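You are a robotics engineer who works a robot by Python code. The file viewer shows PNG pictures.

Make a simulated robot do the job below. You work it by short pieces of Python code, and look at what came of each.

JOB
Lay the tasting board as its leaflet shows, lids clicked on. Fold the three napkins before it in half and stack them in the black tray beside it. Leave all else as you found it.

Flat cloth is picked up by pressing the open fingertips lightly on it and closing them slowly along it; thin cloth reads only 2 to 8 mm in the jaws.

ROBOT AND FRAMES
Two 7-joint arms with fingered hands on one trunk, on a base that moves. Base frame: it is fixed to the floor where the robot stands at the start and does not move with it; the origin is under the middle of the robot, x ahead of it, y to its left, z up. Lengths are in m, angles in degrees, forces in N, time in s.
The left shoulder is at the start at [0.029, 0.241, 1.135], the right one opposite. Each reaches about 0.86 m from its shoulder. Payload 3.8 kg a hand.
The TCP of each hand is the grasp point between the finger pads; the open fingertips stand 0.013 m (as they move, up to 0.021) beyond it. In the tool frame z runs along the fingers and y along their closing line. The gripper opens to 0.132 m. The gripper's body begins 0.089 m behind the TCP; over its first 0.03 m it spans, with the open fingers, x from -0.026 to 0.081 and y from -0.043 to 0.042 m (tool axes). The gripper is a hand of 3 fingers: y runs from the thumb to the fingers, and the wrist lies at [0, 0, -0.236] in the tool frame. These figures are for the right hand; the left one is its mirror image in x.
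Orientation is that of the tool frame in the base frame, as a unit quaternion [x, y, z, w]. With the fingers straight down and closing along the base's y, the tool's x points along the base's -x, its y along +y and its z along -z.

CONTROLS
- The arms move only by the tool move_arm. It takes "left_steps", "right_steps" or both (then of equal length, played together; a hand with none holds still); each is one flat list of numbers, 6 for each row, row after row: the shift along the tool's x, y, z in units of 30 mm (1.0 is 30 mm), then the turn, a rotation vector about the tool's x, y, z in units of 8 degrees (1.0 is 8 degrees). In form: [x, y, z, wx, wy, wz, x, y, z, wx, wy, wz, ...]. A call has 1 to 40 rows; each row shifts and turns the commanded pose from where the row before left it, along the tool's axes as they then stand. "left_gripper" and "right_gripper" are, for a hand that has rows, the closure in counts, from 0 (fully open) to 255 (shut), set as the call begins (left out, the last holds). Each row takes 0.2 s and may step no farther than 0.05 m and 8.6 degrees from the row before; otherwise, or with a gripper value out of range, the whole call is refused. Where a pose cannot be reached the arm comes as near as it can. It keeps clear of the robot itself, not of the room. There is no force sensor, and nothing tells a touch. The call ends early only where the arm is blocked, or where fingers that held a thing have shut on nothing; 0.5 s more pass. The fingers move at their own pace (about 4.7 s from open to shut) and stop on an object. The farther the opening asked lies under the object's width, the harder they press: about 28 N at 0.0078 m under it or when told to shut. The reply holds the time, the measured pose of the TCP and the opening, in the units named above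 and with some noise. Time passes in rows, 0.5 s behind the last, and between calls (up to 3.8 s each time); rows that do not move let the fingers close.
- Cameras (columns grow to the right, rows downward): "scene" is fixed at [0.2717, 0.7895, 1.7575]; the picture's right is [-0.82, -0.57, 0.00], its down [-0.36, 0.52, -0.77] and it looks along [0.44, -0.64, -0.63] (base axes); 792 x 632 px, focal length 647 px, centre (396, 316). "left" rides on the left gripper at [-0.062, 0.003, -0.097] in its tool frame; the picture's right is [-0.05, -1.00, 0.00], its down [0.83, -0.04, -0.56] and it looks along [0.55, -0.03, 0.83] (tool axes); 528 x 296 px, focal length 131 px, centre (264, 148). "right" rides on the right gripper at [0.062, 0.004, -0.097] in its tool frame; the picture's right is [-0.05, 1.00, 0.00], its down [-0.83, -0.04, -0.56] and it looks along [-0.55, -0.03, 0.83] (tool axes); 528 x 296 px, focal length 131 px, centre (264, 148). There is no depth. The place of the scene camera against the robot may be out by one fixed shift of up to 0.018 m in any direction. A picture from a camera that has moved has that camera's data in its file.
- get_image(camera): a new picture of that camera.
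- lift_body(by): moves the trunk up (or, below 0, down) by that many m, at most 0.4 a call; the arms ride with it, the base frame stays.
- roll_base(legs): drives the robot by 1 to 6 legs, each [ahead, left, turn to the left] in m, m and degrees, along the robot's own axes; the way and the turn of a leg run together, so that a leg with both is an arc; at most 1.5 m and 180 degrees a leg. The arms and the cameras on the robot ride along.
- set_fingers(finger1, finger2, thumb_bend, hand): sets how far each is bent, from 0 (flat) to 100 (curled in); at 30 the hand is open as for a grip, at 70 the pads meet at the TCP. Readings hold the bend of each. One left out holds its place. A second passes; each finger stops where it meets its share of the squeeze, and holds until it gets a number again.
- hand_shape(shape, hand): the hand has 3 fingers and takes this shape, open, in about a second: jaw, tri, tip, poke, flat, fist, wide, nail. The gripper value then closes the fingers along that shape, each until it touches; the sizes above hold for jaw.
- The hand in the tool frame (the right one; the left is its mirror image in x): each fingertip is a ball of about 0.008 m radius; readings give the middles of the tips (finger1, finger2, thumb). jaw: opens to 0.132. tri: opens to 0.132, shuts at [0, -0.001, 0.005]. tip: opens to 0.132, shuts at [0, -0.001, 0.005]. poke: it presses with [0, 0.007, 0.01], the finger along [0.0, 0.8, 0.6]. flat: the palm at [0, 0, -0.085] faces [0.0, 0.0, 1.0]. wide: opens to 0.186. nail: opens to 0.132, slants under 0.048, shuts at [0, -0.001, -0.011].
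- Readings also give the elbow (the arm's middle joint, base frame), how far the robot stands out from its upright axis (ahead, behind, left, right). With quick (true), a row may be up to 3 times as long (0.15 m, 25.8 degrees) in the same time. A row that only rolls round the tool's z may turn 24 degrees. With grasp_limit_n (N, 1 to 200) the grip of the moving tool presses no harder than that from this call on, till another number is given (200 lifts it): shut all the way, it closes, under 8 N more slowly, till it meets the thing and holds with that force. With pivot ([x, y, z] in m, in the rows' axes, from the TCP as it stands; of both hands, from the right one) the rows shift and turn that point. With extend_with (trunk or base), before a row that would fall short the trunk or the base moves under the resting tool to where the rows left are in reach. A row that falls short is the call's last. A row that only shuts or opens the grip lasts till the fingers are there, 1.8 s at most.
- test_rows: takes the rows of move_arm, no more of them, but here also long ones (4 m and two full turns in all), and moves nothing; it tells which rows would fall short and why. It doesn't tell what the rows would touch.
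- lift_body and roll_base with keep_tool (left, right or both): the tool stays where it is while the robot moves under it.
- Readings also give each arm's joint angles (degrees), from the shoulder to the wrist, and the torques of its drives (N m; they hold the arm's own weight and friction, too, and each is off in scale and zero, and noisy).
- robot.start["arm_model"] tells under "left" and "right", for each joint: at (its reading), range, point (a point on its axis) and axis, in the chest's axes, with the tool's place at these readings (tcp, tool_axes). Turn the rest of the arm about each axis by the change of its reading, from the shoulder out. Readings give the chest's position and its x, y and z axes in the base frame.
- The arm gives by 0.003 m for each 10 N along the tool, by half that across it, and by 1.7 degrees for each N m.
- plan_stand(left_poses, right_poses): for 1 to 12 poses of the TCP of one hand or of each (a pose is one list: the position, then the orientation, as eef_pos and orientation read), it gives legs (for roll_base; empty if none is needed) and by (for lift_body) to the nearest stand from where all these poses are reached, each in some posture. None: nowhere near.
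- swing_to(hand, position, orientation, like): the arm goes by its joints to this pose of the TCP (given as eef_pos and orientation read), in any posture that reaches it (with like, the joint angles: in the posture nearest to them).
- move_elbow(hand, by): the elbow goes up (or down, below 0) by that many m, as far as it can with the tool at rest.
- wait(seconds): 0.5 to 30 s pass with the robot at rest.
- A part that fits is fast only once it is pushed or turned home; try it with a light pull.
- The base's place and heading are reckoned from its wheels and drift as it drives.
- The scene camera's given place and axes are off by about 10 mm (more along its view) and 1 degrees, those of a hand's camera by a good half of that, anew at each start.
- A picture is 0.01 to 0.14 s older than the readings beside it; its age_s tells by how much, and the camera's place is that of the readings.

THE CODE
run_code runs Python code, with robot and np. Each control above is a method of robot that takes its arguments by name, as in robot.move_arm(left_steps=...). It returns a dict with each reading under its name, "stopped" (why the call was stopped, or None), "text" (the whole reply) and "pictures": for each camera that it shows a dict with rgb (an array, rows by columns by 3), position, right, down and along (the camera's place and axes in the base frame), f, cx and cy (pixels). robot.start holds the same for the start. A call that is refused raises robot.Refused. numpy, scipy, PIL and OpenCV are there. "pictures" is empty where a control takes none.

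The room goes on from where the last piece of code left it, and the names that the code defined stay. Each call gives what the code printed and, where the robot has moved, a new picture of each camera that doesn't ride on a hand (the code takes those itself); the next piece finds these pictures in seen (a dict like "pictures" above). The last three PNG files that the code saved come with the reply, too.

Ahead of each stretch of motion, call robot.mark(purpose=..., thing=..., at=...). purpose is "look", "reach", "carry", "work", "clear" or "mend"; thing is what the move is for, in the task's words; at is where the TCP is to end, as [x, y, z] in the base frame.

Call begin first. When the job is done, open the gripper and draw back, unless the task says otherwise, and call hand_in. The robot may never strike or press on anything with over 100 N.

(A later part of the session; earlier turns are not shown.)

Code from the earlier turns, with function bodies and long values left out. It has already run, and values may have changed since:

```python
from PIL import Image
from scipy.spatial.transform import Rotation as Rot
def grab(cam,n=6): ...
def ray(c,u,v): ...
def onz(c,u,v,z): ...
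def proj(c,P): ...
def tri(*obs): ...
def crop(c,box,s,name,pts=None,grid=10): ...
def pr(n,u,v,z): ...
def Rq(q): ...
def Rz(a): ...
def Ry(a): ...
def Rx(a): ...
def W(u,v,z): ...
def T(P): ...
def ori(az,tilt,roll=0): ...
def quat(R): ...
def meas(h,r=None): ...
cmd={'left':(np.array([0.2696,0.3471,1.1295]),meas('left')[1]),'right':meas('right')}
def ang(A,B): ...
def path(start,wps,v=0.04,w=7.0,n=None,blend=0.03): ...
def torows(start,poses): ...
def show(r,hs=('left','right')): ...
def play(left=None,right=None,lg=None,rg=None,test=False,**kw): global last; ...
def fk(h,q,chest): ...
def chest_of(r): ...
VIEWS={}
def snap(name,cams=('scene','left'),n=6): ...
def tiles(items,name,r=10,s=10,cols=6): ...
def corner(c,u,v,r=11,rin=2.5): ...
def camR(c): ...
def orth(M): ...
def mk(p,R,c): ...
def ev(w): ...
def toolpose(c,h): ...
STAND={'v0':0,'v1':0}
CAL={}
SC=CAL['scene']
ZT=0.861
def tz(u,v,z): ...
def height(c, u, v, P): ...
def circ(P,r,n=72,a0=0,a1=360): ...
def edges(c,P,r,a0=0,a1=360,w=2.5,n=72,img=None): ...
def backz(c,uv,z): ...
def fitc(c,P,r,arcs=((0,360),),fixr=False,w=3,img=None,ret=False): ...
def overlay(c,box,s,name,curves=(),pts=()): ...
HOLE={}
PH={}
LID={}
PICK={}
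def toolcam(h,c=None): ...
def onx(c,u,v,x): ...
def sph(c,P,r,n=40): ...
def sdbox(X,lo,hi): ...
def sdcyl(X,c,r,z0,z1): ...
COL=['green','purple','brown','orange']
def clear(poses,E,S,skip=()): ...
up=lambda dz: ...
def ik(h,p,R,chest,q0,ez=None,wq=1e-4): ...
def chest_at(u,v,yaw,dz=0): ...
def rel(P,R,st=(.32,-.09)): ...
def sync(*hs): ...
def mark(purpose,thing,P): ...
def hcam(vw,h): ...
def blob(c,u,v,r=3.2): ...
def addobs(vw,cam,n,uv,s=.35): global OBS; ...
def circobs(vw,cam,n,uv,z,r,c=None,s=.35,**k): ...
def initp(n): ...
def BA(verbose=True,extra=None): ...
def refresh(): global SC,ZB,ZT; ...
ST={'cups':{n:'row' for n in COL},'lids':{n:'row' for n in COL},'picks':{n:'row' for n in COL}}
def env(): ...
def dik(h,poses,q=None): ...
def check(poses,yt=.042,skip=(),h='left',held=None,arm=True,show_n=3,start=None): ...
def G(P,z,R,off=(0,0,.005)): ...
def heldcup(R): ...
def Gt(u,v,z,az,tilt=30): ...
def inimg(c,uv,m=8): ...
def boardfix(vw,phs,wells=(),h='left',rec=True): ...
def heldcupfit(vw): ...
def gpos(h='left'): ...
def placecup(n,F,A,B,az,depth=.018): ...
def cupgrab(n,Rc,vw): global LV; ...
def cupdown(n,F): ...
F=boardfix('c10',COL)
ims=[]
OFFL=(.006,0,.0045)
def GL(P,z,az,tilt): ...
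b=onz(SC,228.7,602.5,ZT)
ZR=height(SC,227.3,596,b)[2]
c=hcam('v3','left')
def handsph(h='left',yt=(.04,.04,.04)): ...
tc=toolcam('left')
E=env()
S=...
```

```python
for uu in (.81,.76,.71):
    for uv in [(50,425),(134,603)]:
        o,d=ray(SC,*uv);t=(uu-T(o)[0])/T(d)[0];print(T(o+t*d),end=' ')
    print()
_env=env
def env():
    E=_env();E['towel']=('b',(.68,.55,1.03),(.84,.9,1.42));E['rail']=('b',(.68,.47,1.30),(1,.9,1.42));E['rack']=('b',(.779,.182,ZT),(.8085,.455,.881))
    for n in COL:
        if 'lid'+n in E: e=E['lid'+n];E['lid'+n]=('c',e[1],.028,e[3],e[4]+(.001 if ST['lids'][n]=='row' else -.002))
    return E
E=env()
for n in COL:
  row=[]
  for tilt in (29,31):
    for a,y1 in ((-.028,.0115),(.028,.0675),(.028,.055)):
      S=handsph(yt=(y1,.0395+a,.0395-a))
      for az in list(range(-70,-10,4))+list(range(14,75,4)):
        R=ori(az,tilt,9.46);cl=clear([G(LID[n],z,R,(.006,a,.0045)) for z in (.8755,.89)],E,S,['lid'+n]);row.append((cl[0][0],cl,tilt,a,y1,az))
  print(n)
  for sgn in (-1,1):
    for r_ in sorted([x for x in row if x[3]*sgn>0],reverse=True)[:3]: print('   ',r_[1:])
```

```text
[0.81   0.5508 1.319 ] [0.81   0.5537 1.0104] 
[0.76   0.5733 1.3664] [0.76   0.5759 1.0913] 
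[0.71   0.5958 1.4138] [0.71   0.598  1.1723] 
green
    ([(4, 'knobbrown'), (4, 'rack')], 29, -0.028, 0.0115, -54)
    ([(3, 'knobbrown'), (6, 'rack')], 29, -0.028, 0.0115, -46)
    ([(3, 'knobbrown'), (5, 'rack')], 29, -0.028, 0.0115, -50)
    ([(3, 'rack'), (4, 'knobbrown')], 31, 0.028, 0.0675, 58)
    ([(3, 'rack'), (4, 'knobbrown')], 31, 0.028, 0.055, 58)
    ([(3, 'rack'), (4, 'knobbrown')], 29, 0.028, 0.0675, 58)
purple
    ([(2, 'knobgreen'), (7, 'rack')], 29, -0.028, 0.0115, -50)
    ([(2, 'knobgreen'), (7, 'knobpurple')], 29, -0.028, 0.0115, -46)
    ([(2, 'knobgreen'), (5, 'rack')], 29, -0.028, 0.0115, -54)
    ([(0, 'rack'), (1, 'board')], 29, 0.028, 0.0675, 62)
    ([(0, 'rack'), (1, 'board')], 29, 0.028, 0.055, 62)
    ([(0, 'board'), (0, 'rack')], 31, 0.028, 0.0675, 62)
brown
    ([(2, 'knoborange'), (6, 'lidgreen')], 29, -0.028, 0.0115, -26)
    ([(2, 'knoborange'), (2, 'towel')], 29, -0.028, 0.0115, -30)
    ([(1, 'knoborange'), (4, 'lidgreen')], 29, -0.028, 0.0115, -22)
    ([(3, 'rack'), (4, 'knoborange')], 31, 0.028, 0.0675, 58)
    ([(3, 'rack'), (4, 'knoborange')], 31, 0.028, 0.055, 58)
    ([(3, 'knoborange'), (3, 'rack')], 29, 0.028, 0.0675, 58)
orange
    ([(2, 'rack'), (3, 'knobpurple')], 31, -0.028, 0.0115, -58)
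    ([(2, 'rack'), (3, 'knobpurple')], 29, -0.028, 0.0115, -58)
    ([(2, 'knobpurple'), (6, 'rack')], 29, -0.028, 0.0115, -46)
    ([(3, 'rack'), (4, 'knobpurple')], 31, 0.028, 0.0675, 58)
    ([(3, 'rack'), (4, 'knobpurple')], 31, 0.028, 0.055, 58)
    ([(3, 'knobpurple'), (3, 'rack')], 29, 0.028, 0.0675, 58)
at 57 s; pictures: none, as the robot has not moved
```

```python
def pinch(tips,close=0.0):
    t=np.array(tips[2])+[0,close,0];f=np.array(tips[1])-[0,close,0];d=(f-t)/np.linalg.norm(f-t)
    w=np.cross(d,[0,1,0]);M=Rot.from_rotvec(w/np.linalg.norm(w)*np.arccos(d[1])).as_matrix();return (t+f)/2,M
PF=pinch([[0,0,0],[.012,.0015,.004],[0,-.0685,.004]])
def GL(P,z,az,tilt=29.5): return G(P,z,ori(az,tilt)@PF[1],PF[0])
def GLt(u,v,z,az,tilt=29.5): return GL(W(u,v,0),z,az,tilt)
YL=(.005,.005,.0735)
for n,az in (('purple',-50),('orange',-50),('green',-50),('brown',-26)):
    print(n,[(a,clear([GL(LID[n],z,a) for z in (.8755,.89)],env(),handsph(yt=YL),['lid'+n])[0]) for a in (az-8,az-4,az,az+4,az+8)])
s=T(gpos());t=T(LID['purple'])
pp=path(cmd['left'],[Gt(s[0],s[1],.95,-35,32),GLt(.87,.13,.948,-44,32),GLt(t[0]+.028,t[1],.915,-50)],v=.03)
m=check(pp,yt=.04,show_n=5);m2=check([pp[-1]],yt=YL,start=pp[-1],arm=False)
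if min(m,m2)>4:
    mark('reach','purple lid',GL(LID['purple'],.8755,-50)[0]);play(pp)
    last=robot.set_fingers(finger1=70,finger2=72,thumb_bend=30,hand='left');show(last,['left']);print(last['left_fingertips'])
    LV='l1';STAND[LV]=1;d=snap(LV);c=hcam(LV,'left')
    overlay(c,(120,0,480,296),3.8,'a.png',[circ(LID[n],.028,36) for n in COL]+[circ(PICK[n],.0095,12) for n in COL],[meas('left')[0]+meas('left')[1]@x for x in np.array(last['left_fingertips'])])
```

```text
purple [(-58, (3, 'rack')), (-54, (5, 'rack')), (-50, (5, 'knobgreen')), (-46, (5, 'knobgreen')), (-42, (5, 'knobgreen'))]
orange [(-58, (3, 'rack')), (-54, (4, 'rack')), (-50, (5, 'rack')), (-46, (6, 'knobpurple')), (-42, (6, 'knobpurple'))]
green [(-58, (3, 'rack')), (-54, (4, 'rack')), (-50, (5, 'rack')), (-46, (7, 'knobbrown')), (-42, (7, 'knobbrown'))]
brown [(-34, (-8, 'towel')), (-30, (-3, 'towel')), (-26, (3, 'towel')), (-22, (4, 'knoborange')), (-18, (2, 'lidgreen'))]
  pred q [  69.   76.  -41.   91.  -84.   68. -122.] elbow [0.563 0.415 1.103]
  clear 8 rows [(6, 'cupgreen', 1), (9, 'shelf', 4), (11, 'cuppurple', 1), (12, 'board', 1), (18, 'wall', 8)]
  clear 1 rows [(25, 'board', 1), (28, 'lidpurple', 1), (31, 'wall', 1)]
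t 58.7 stopped: None
left uvz [0.9102 0.2061 0.9252] err mm [-0.5  0.2  1. ] deg 0.25 open 0.064 bend [51.0, 51.0, 51.0] 
   q [68.9, 75.9, -40.1, 91.0, -84.6, 68.4, -121.9] elbow [0.563 0.416 1.102]
t 60.0 stopped: None
left uvz [0.91   0.2058 0.9249] err mm [-0.7 -0.1  0.7] deg 0.19 open 0.062 bend [58.0, 60.0, 53.0] 
   q [68.9, 75.9, -40.2, 91.1, -84.7, 68.4, -121.7] elbow [0.563 0.416 1.102]
[[-0.012, 0.0265, 0.0085], [0.012, 0.0247, 0.0061], [0.0006, -0.0493, 0.0068]]
at 60 s; pictures: scene, a.png
```

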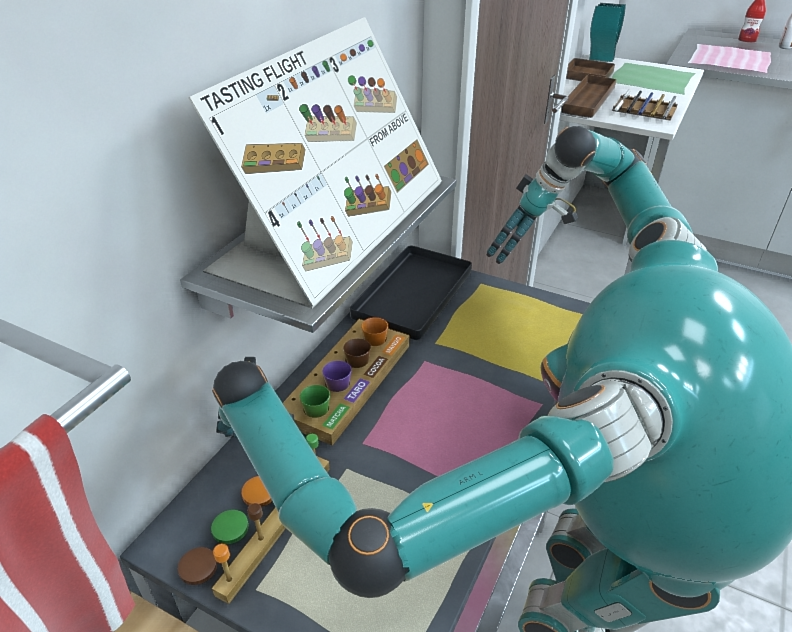

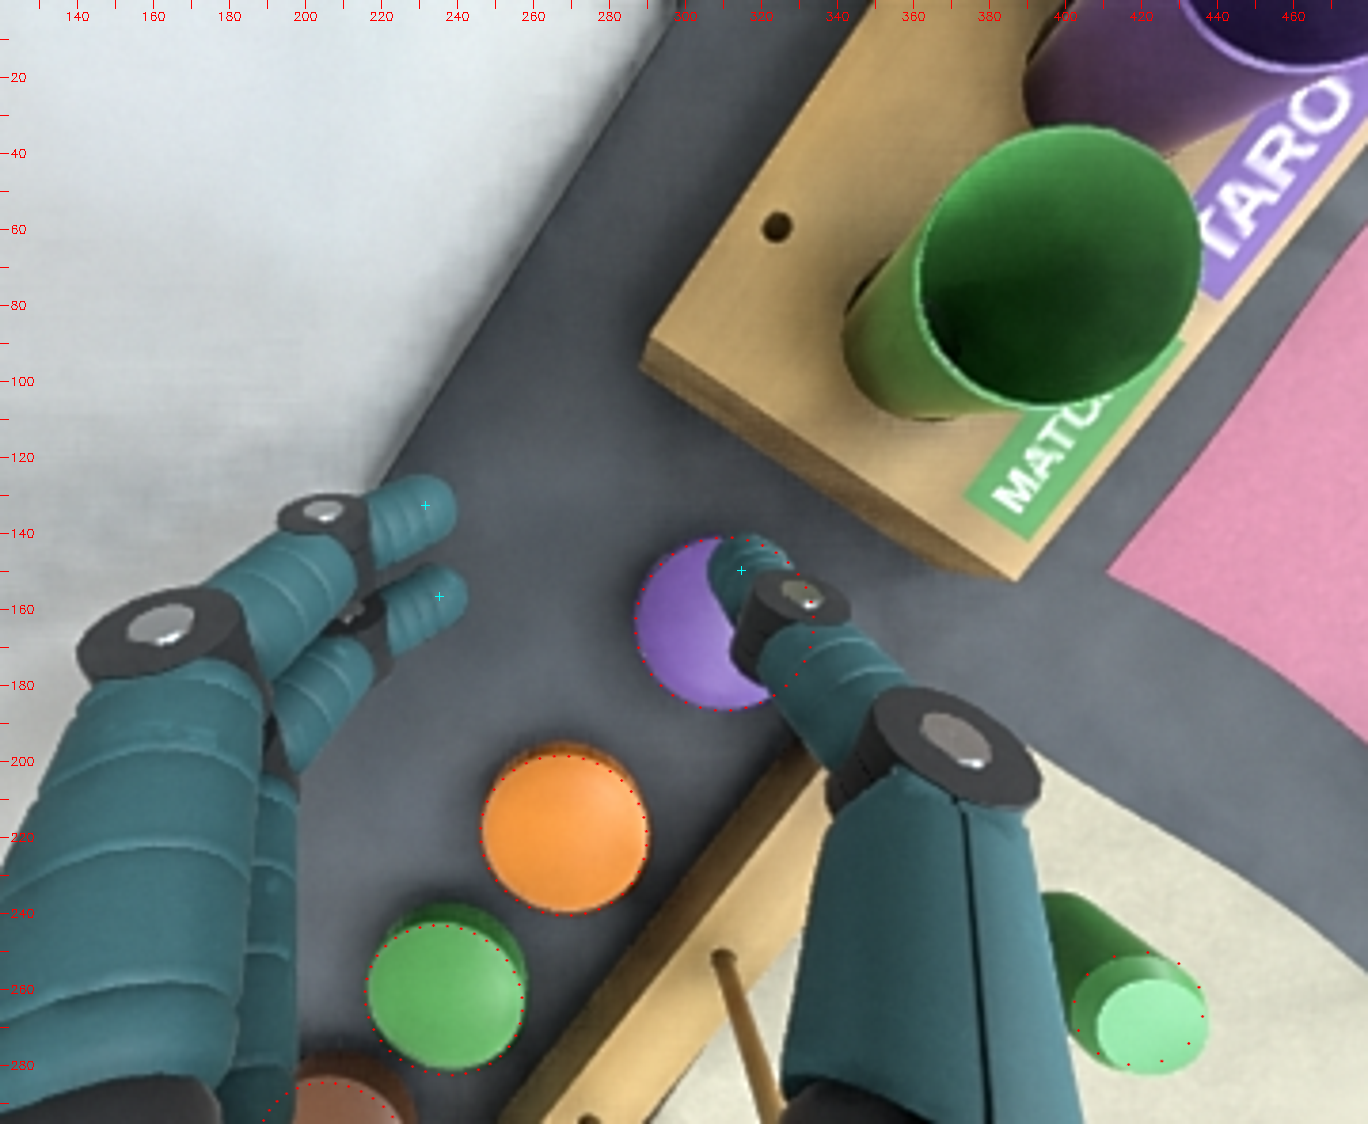

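```python
last=robot.wait(seconds=0.5);show(last,['left']);print(last['left_fingertips'],last['left_shape'])
d=snap(LV);c=hcam(LV,'left')
overlay(c,(120,0,480,296),3.8,'a.png',[circ(LID[n],.028,36) for n in COL]+[circ(PICK[n],.0095,12) for n in COL],[meas('left')[0]+meas('left')[1]@x for x in np.array(last['left_fingertips'])])
```

```text
t 60.5 stopped: None
left uvz [0.91   0.2058 0.9248] err mm [-0.7 -0.1  0.6] deg 0.19 open 0.0583 bend [63.0, 65.0, 51.0] 
   q [68.9, 75.9, -40.2, 91.1, -84.7, 68.4, -121.7] elbow [0.563 0.416 1.102]
[[-0.0122, 0.018, 0.0076], [0.0121, 0.0162, 0.0047], [0.0, -0.0545, 0.0066]] fingers
at 60 s; pictures: scene, a.png
```

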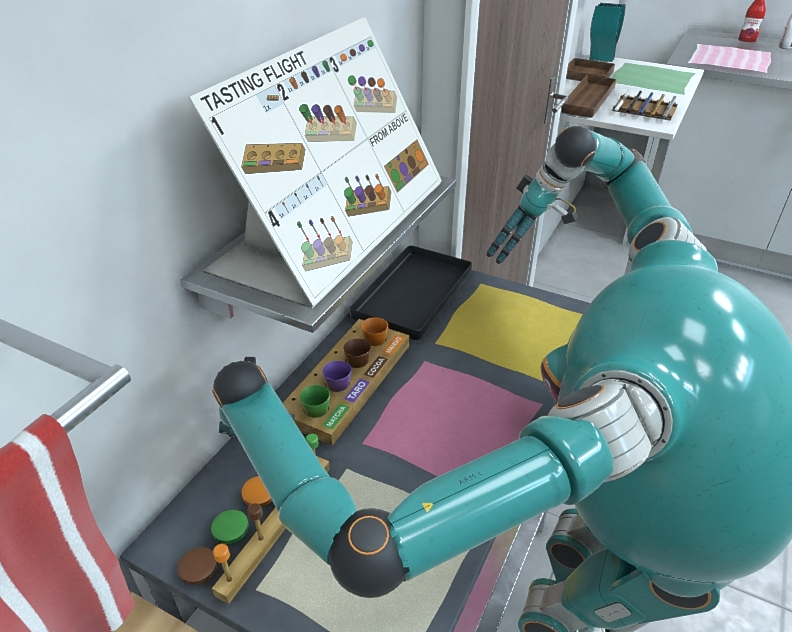

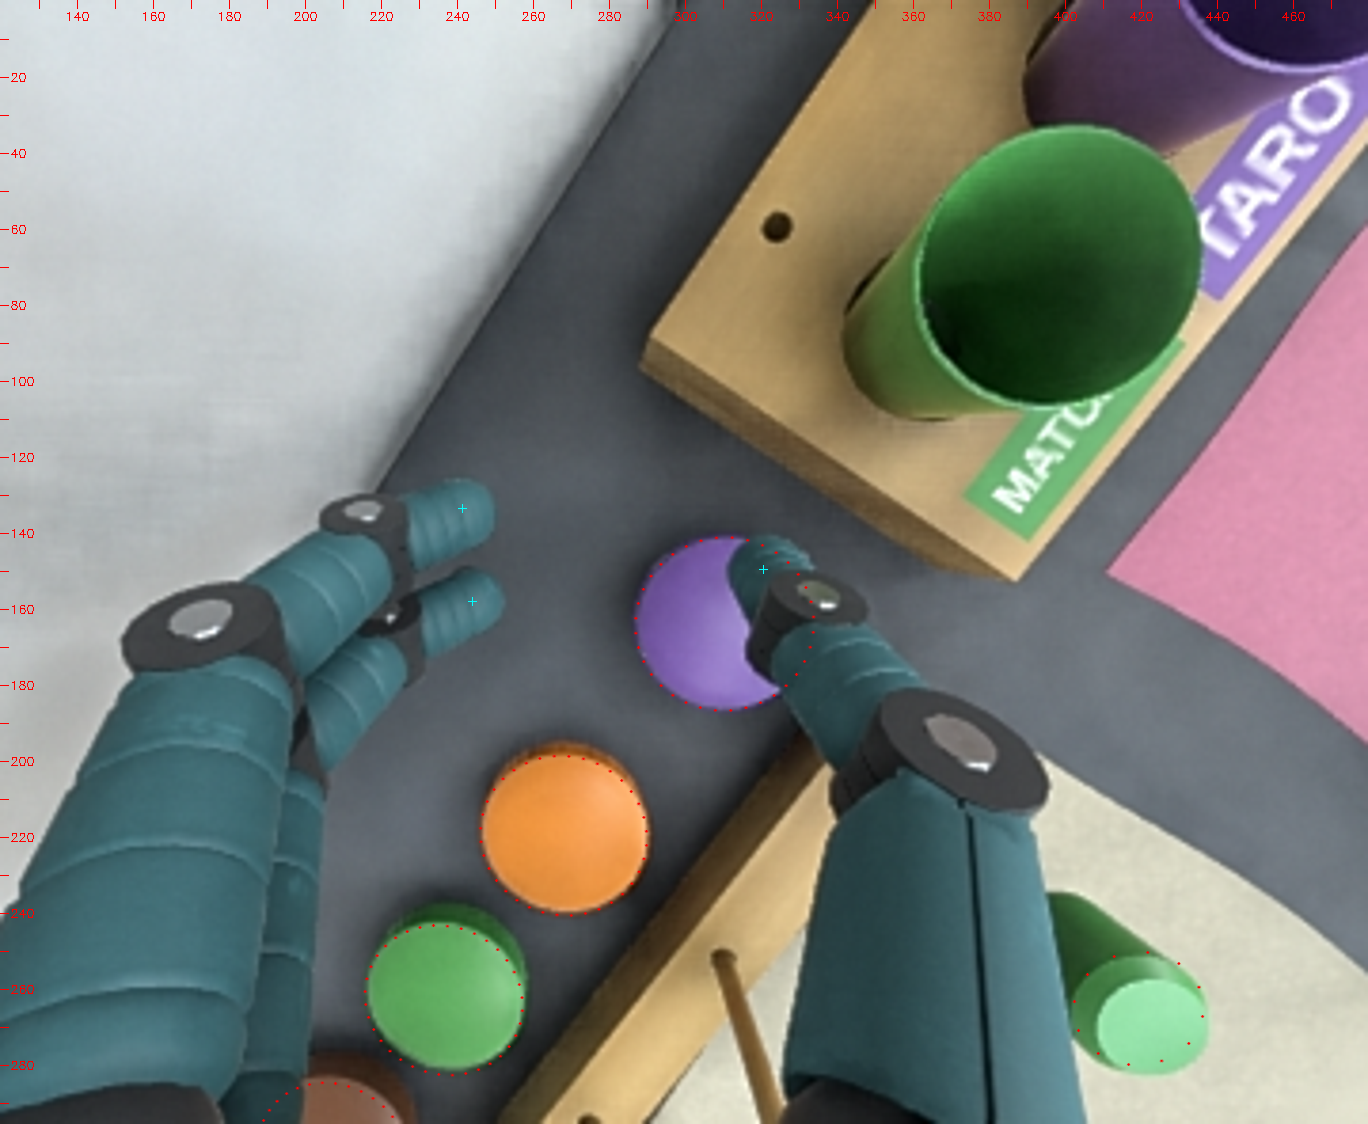

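```python
t=T(LID['purple'])
pp=path(cmd['left'],[GLt(t[0]+.006,t[1],.893,-48)],n=8)
check(pp,yt=(.008,.005,.075),arm=False);r=play(pp);print(r['left_fingertips'])
LV='l2';STAND[LV]=1;d=snap(LV);c=hcam(LV,'left')
overlay(c,(160,40,528,296),3.8,'a.png',[circ(LID[n],.028,36) for n in COL]+[circ(PICK[n],.0095,12) for n in COL],[meas('left')[0]+meas('left')[1]@x for x in np.array(last['left_fingertips'])])
```

```text
clear 8 rows [(9, 'lidpurple', 8), (11, 'knobgreen', 8), (17, 'board', 8)]
t 62.6 stopped: None
left uvz [0.888  0.2077 0.9027] err mm [-0.2  0.8  0.5] deg 0.14 open 0.071 bend [70.0, 72.0, 31.0] 
   q [63.8, 79.0, -40.0, 97.5, -86.4, 63.6, -117.1] elbow [0.542 0.428 1.101]
[[-0.0111, 0.0082, 0.0057], [0.0117, 0.0046, 0.0025], [-0.0001, -0.0765, 0.0044]]
at 63 s; pictures: scene, a.png
```

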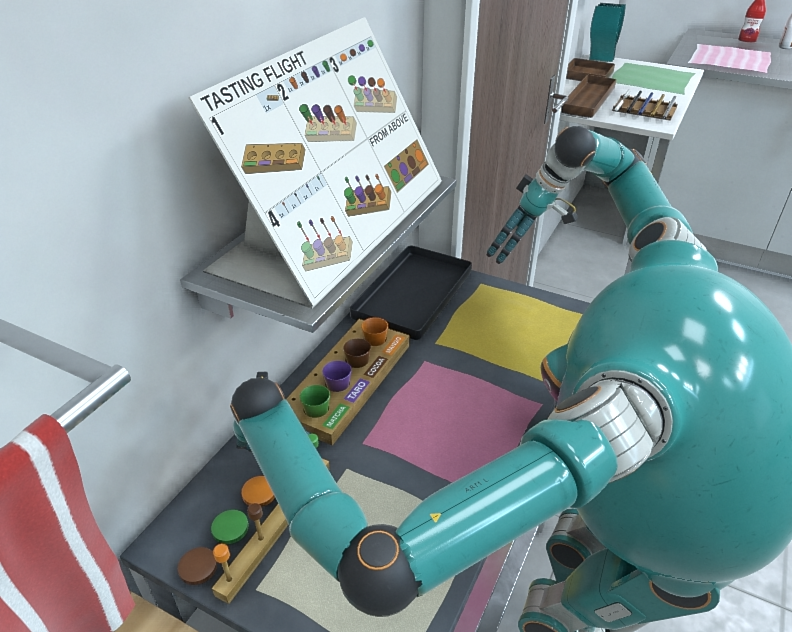

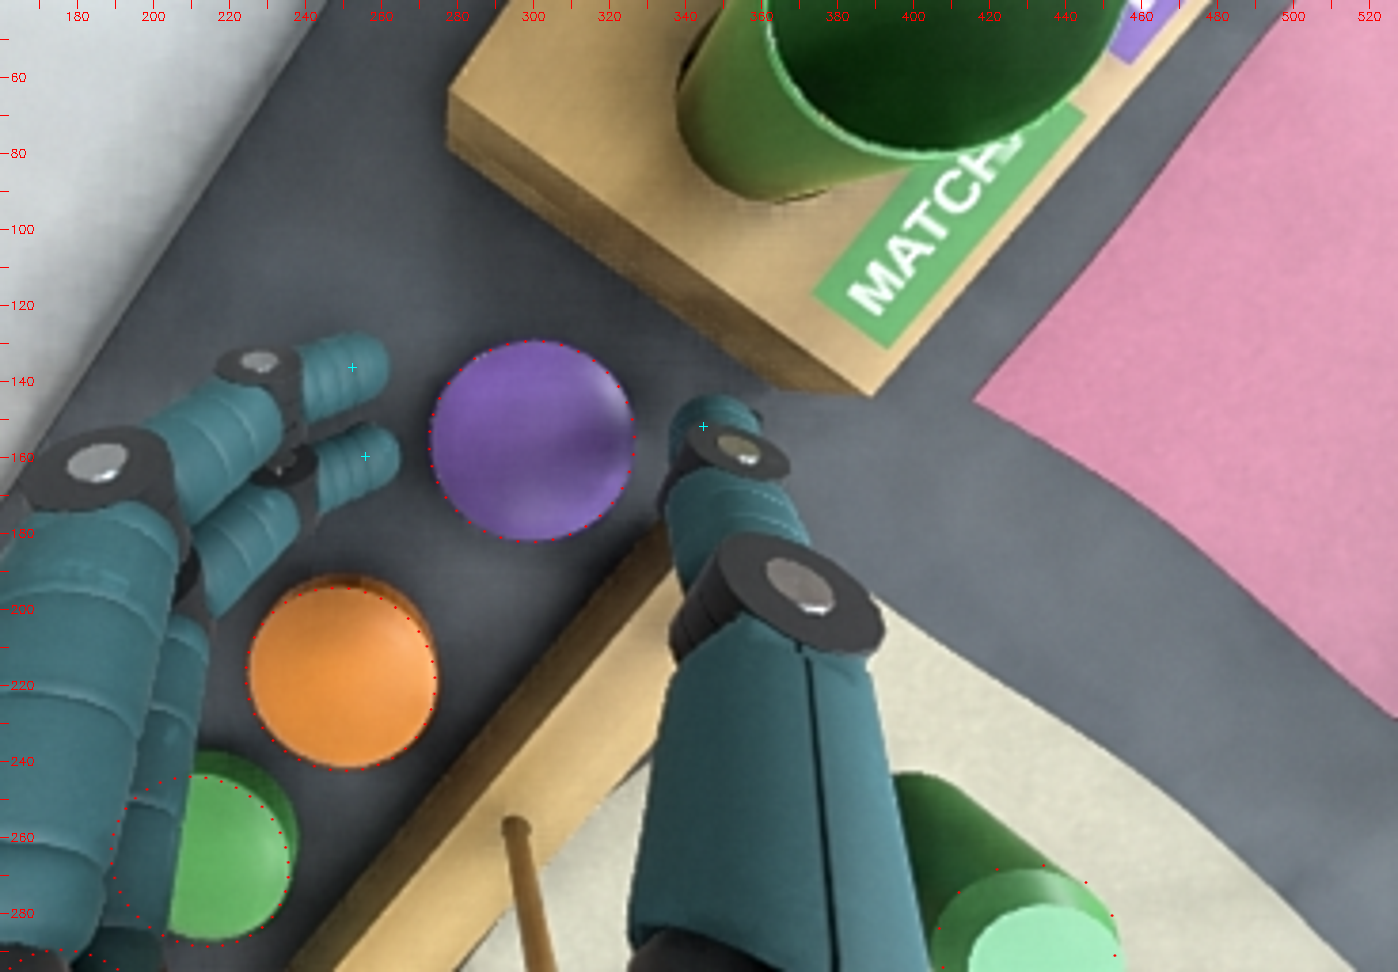

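```python
P,rr,e=fitc(c,LID['purple'],.028,w=2);print((T(P-LID['purple'])*1000).round(1),rr,e);addobs(LV,'left','lid_purple',proj(c,P),.3)
last=robot.set_fingers(thumb_bend=33,hand='left');print(last['left_fingertips'],last['left_bend'])
```

```text
[-0.4 -0.2  0. ] 0.027845106777652433 0.1
[[-0.0111, 0.0082, 0.0057], [0.0117, 0.0046, 0.0025], [-0.0002, -0.0847, 0.0007]] [70.0, 72.0, 17.0]
at 64 s; pictures: scene
```

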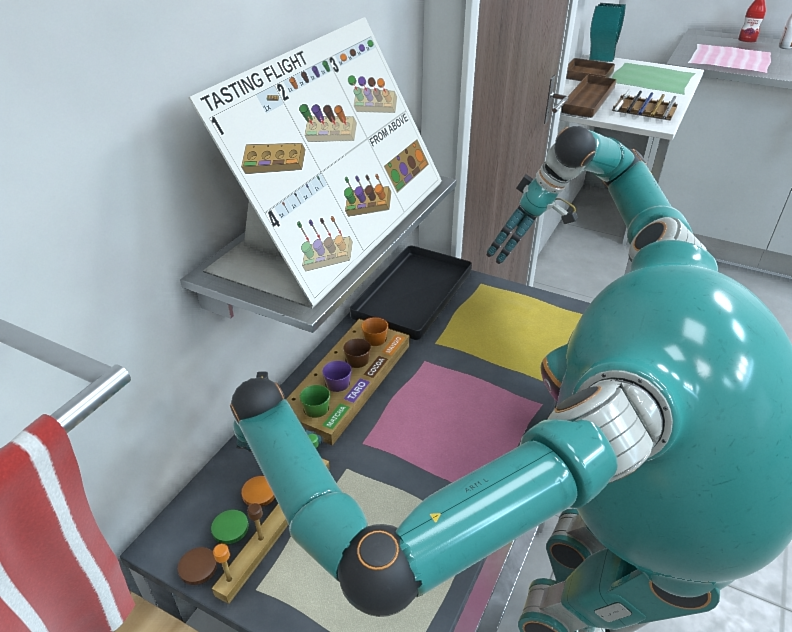

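```python
print(last['text'])
a0=grab('left',3)
last=robot.wait(seconds=0.5);print(last['left_fingertips'],last['left_bend'])
a1=grab('left',3)
Image.fromarray(np.vstack([crop(a0,(160,90,528,296),3,'t.png'),crop(a1,(160,90,528,296),3,'t.png')])).save('a.png')
```

```text
time: 63.9
left_eef_pos: [0.8598, 0.3037, 0.9027]
left_orientation: [0.42, 0.871, -0.069, 0.245]
left_opening: 0.0798
left_shape: fingers
left_bend: [70.0, 72.0, 17.0]
left_fingertips: [[-0.0111, 0.0082, 0.0057], [0.0117, 0.0046, 0.0025], [-0.0002, -0.0847, 0.0007]]
left_joint angles: [63.8, 78.9, -40.0, 97.4, -86.4, 63.7, -117.1]
left_joint torques: [10.36, 10.39, 5.54, 0.07, 0.17, -0.64, -0.01]
left_elbow: [0.493, 0.4851, 1.1012]
right_eef_pos: [0.7126, -0.285, 1.0605]
right_orientation: [-0.052, 0.975, 0.013, 0.214]
right_opening: 0.132
right_shape: jaw
right_bend: [30.0, 30.0, 30.0]
right_fingertips: [[0.0115, 0.0734, 0.0051], [-0.0124, 0.0743, 0.0046], [0.0, -0.0752, 0.0034]]
right_joint angles: [63.8, 83.0, -0.1, 143.7, 98.1, -109.1, -16.9]
right_joint torques: [8.52, 7.5, 1.36, -2.72, -0.38, 0.52, -0.44]
right_elbow: [0.5851, -0.559, 1.1371]
trunk travel left (down, up): [-0.427, 0.055]
robot x, y, heading: [0.3242, -0.0529, 6.1]
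stands out: [0.61, 0.28, 0.59, 0.6]
chest position: [0.3471, -0.0521, 1.1304]
chest axes: [[0.936, 0.1007, -0.3373], [-0.1069, 0.9943, 0.0], [0.3353, 0.0361, 0.9414]]
[[-0.0111, 0.0082, 0.0057], [0.0117, 0.0046, 0.0025], [0.0004, -0.087, -0.002]] [70.0, 72.0, 20.0]
at 64 s; pictures: scene, t.png, a.png
```

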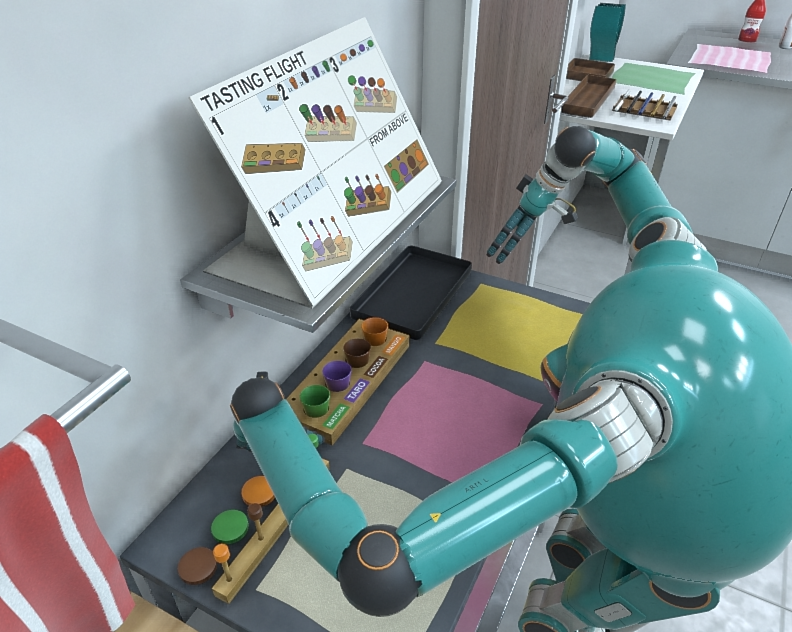

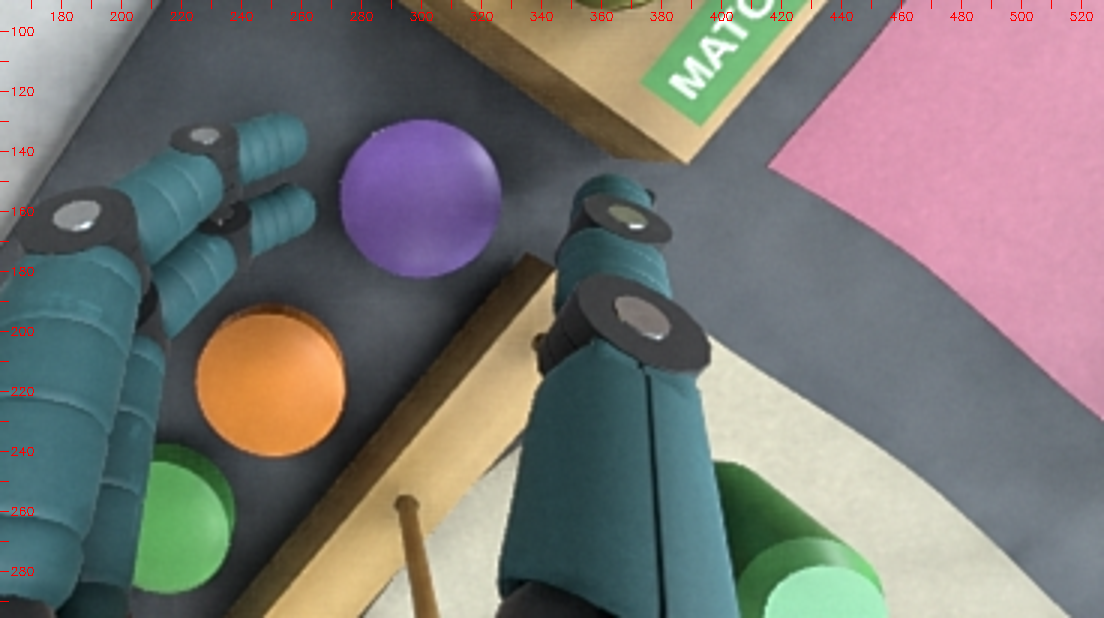

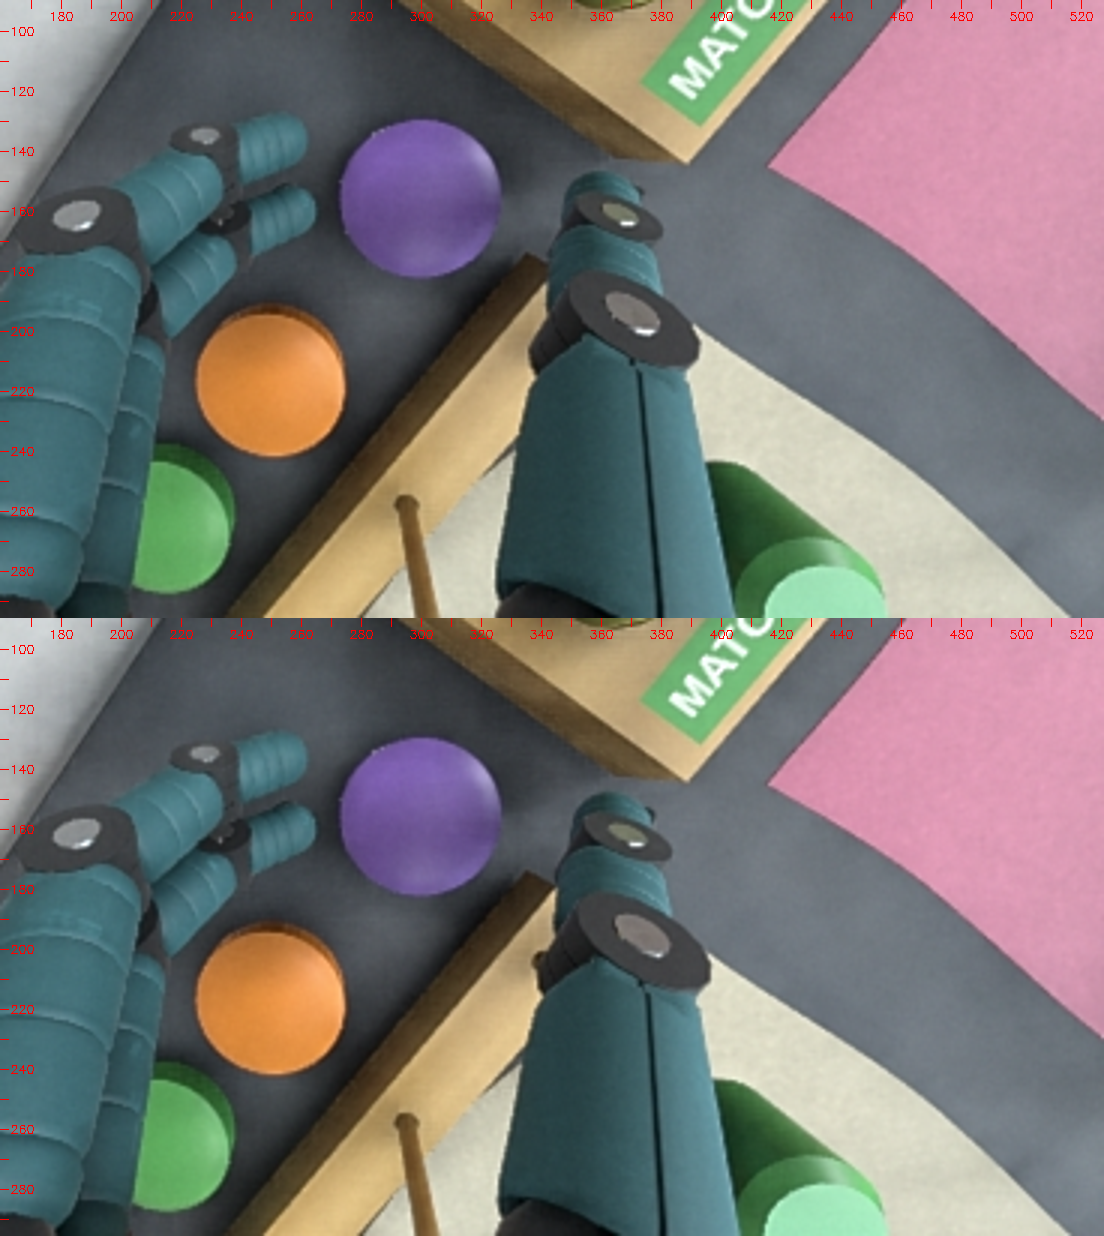

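```python
for k in range(4):
    last=robot.wait(seconds=0.8);print(last['time'],last['left_fingertips'],last['left_bend'])
    if abs(last['left_bend'][2]-33)<1: break
a1=grab('left',3);crop(a1,(160,90,528,296),3,'a.png')
```

```text
65.2 [[-0.0111, 0.0082, 0.0057], [0.0117, 0.0046, 0.0025], [-0.0005, -0.0812, 0.0017]] [70.0, 72.0, 31.0]
66.0 [[-0.0111, 0.0082, 0.0057], [0.0117, 0.0046, 0.0025], [-0.0008, -0.0767, 0.003]] [70.0, 72.0, 32.0]
66.8 [[-0.0111, 0.0082, 0.0057], [0.0117, 0.0046, 0.0025], [0.0002, -0.076, 0.0023]] [70.0, 72.0, 33.0]
at 67 s; pictures: scene, a.png
```

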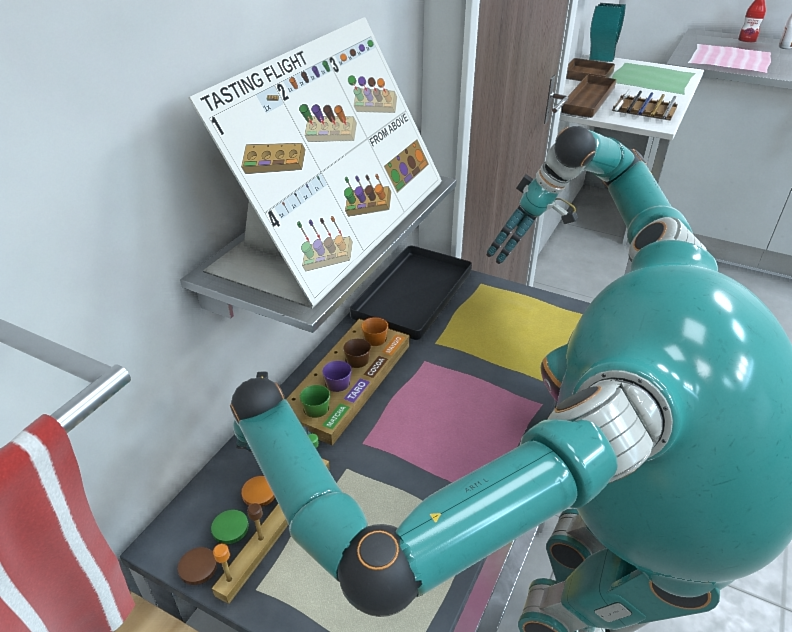

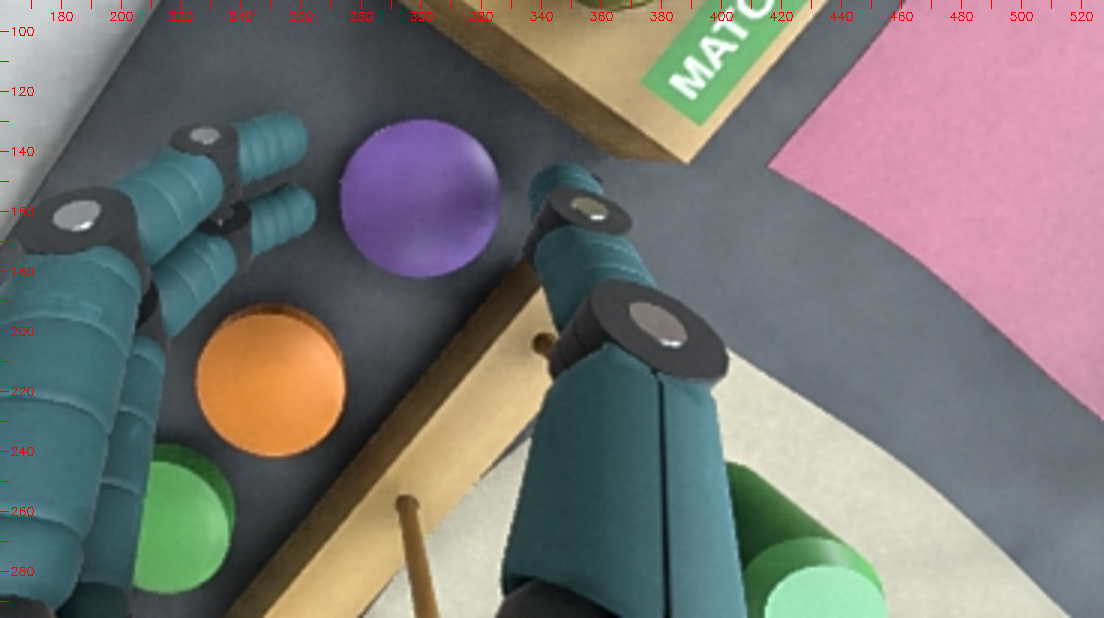

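```python
print(onx(tc,379,197,-.011),onx(tc,356,158.5,-.010))
_hs=handsph
def handsph(h='left',yt=(.04,.04,.04)):
    S=_hs(h,yt)
    if yt[2]>.06 and yt[1]<.02:   # thumb in finger mode bows out farther
        k=slice(36,54);w=np.r_[np.zeros(5),np.linspace(0,1,6),np.linspace(1,0,7)];S[k,1]-=.005*w
    return S
F2=np.array([.0117,.0046,.0025]);TC=np.array([0,-.0665,.0035])
PF=pinch([F2,F2,TC]);print(PF[0],np.linalg.norm(F2-TC))
def lidpose(P,z,az,gap=.0015):
    R=ori(az,29.5)@PF[1];d=ori(az,29.5)[:,1];return G(P+d*(gap+.0360-np.linalg.norm(F2-TC)/2),z,R,PF[0])
for az in (-54,-50,-46,-42): print(az,clear([lidpose(P,.8755,az)],env(),handsph(yt=(.008,.0046,.076)),['lidpurple']))
g=lidpose(P,.8752,-48);g0=lidpose(P,.888,-48)
pp=path(cmd['left'],[g0,g],n=4,blend=.004)
if check(pp,yt=(.008,.0046,.076),arm=False,skip=['lidpurple'])>=2:
    play(pp,grasp_limit_n=14)
    last=robot.set_fingers(thumb_bend=48,hand='left');print(last['time'],last['left_fingertips'],last['left_bend'])
    LV='l3';STAND[LV]=1;d=snap(LV);c=hcam(LV,'left')
    overlay(c,(200,90,528,296),4,'a.png',[circ(P,.028,36)],[meas('left')[0]+meas('left')[1]@x for x in np.array(last['left_fingertips'])])
```

```text
[-0.011  -0.0607 -0.0521] [-0.01   -0.0693 -0.0186]
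[ 0.0059 -0.031   0.003 ] 0.07206316673585751
-54 [(4, 'rack'), (5, 'knobgreen')]
-50 [(4, 'knobgreen'), (7, 'rack')]
-46 [(3, 'knobgreen'), (8, 'knobpurple')]
-42 [(3, 'knobgreen'), (4, 'knobpurple')]
  clear 4 rows [(2, 'knobgreen', 2), (7, 'rack', 4), (9, 'stickgreen', 3)]
t 67.9 stopped: None
left uvz [0.8807 0.206  0.8833] err mm [-0.4 -0.   0.5] deg 0.31 open 0.0703 bend [70.0, 72.0, 33.0] 
   q [61.6, 78.7, -40.4, 98.1, -86.8, 61.8, -117.1] elbow [0.538 0.43  1.094]
69.2 [[-0.0111, 0.0082, 0.0057], [0.012, 0.0068, 0.0042], [-0.0007, -0.0609, 0.005]] [70.0, 71.0, 46.0]
at 69 s; pictures: scene, a.png
```

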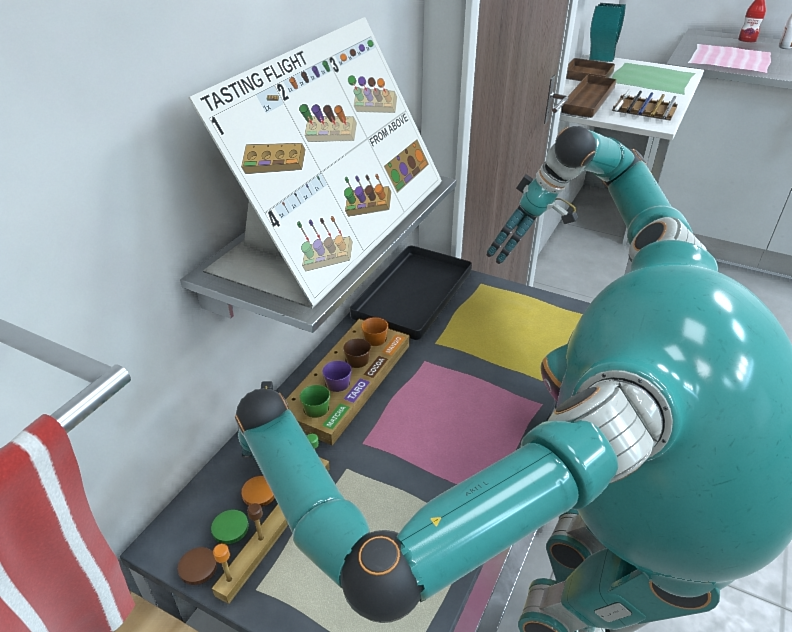

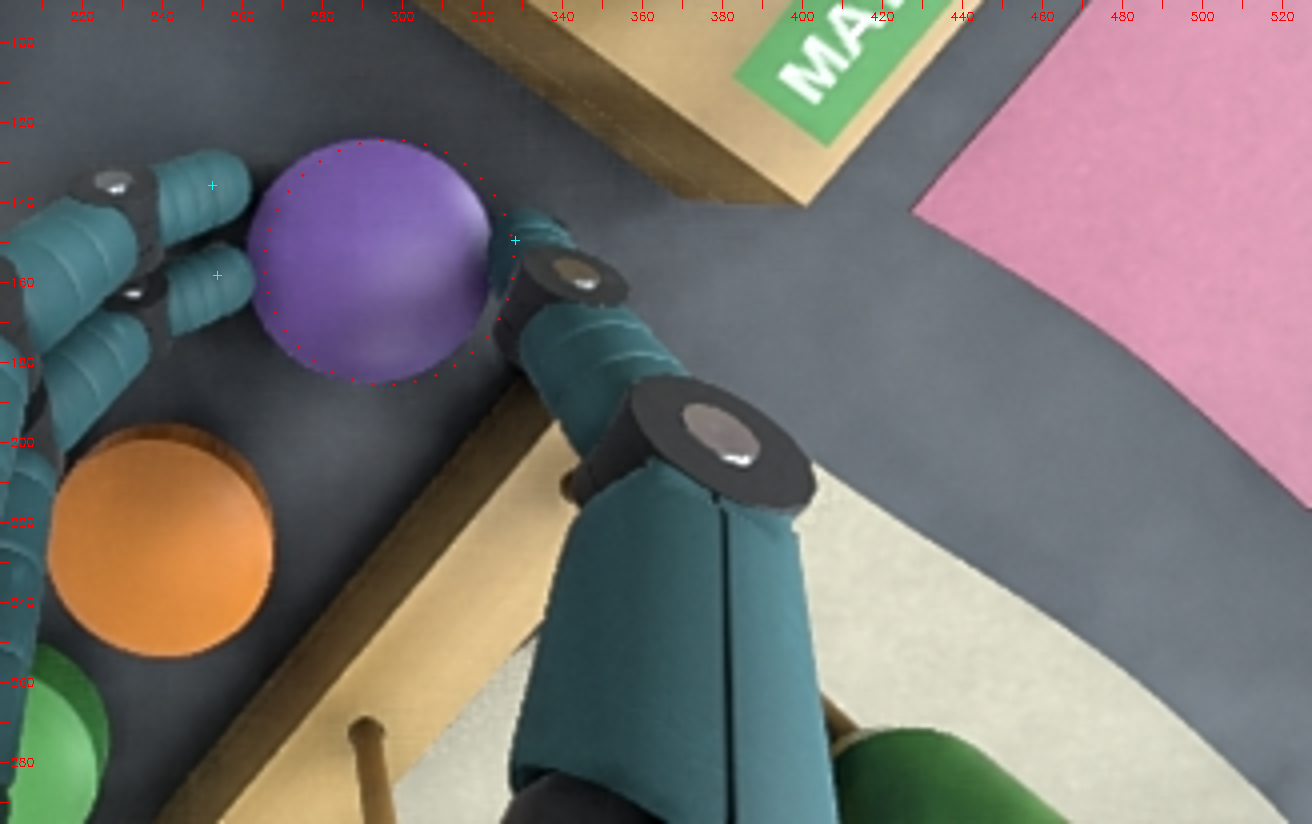

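```python
CO={'purple':W(-.0011,.0005,0),'brown':W(-.0013,.0003,0),'orange':W(0,.0003,0),'green':W(-.0002,.0008,0)}
def lidinhand(vw,zl):
    c=hcam(vw,'left');p,R=toolpose(VIEWS[vw]['left'],'left');tp=np.array(VIEWS[vw]['r']['left_fingertips'])
    g=p+R@(tp[1]+tp[2])/2
    P,rr,e=fitc(c,np.r_[g[:2],zl if zl else g[2]+.0015],.028,arcs=((-20,95),(160,275)),w=3)
    Pz=c['position']+(P-c['position'])*.02795/rr
    print('lid vs pinch mm',(T(P-g)*1000).round(1),'r %.4f'%rr,e,'by size',(T(Pz-g)*1000).round(1));return P,R.T@(P-p),Pz
Pl,LH,_=lidinhand('l3',LID['purple'][2])
def heldlid(LH,R):
    o=[]
    for dz,r in ((-.002,.026),(-.0115,.023)):
        for X in circ([0,0,dz],r,14): o.append(np.r_[LH+R.T@X,.002])
    return np.array(o)
def LP(P,z,az,tilt=29.5): return G(P,z,ori(az,tilt)@PF[1],LH)
def LPt(u,v,z,az,tilt=29.5): return LP(W(u,v,0),z,az,tilt)
HL=heldlid(LH,cmd['left'][1]);ST['lids']['purple']='hand'
s=T(cmd['left'][0]+cmd['left'][1]@LH);h=T(HOLE['purple']+CO['purple']);print(s)
YH=(.008,.007,.061)
pp=path(cmd['left'],[LPt(s[0]+.004,s[1],s[2]+.012,-48),LPt(.875,.185,.93,-48),LPt(.872,.16,.9485,-48),LPt(h[0],h[1],.9485,-48)],v=.03,blend=.015)
m=check(pp,yt=YH,held=HL,show_n=6)
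```

```text
lid vs pinch mm [-1.4 -0.4  2.7] r 0.0280 0.11 by size [-1.4 -0.5  3. ]
[0.8561 0.1932 0.8768]
  pred q [ 82.  62. -47. 104. -99.  74. -90.] elbow [0.63  0.355 1.097]
  clear 9 rows [(5, 'knobgreen', 1), (6, 'cupgreen', 5), (6, 'cuppurple', 7), (6, 'shelf', 9), (11, 'stickgreen', 1), (16, 'knobpurple', 1)]
at 69 s; pictures: none, as the robot has not moved
```

```python
mark('carry','purple lid',LPt(h[0],h[1],.933,-48)[0]);r=play(pp);print(r['left_fingertips'],r['left_joint torques'])
LV='l4';STAND[LV]=1;d=snap(LV,('scene','left','right'));c=hcam(LV,'left')
Pl,LH2,Pz=lidinhand(LV,(meas('left')[0]+meas('left')[1]@LH)[2]);print((LH2-LH)*1000)
overlay(c,(160,0,480,296),4,'a.png',[circ(Pl,.028,36)]+[circ(HOLE[n]+CO[n]+up(.035),.0263,36) for n in COL]+[circ(PH[n],.003,8) for n in COL])
crop(d['right'],(330,90,528,200),7,'b.png')
```

```text
t 71.5 stopped: None
left uvz [0.8843 0.0375 0.9553] err mm [-1.   0.7  0.9] deg 0.38 open 0.0398 bend [70.0, 66.0, 48.0] 
   q [82.0, 62.6, -47.1, 104.7, -98.9, 73.4, -89.3] elbow [0.629 0.356 1.099]
[[-0.0111, 0.0082, 0.0057], [0.0121, 0.0132, 0.0073], [-0.0001, -0.0451, 0.0044]] [11.77, 6.29, 5.07, 0.27, 0.13, -0.66, -0.09]
lid vs pinch mm [-0.3  2.5  3. ] r 0.0275 0.26 by size [-0.5  2.6  1. ]
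[ 1.8384 13.6857  0.2122]
at 72 s; pictures: scene, a.png, b.png
```

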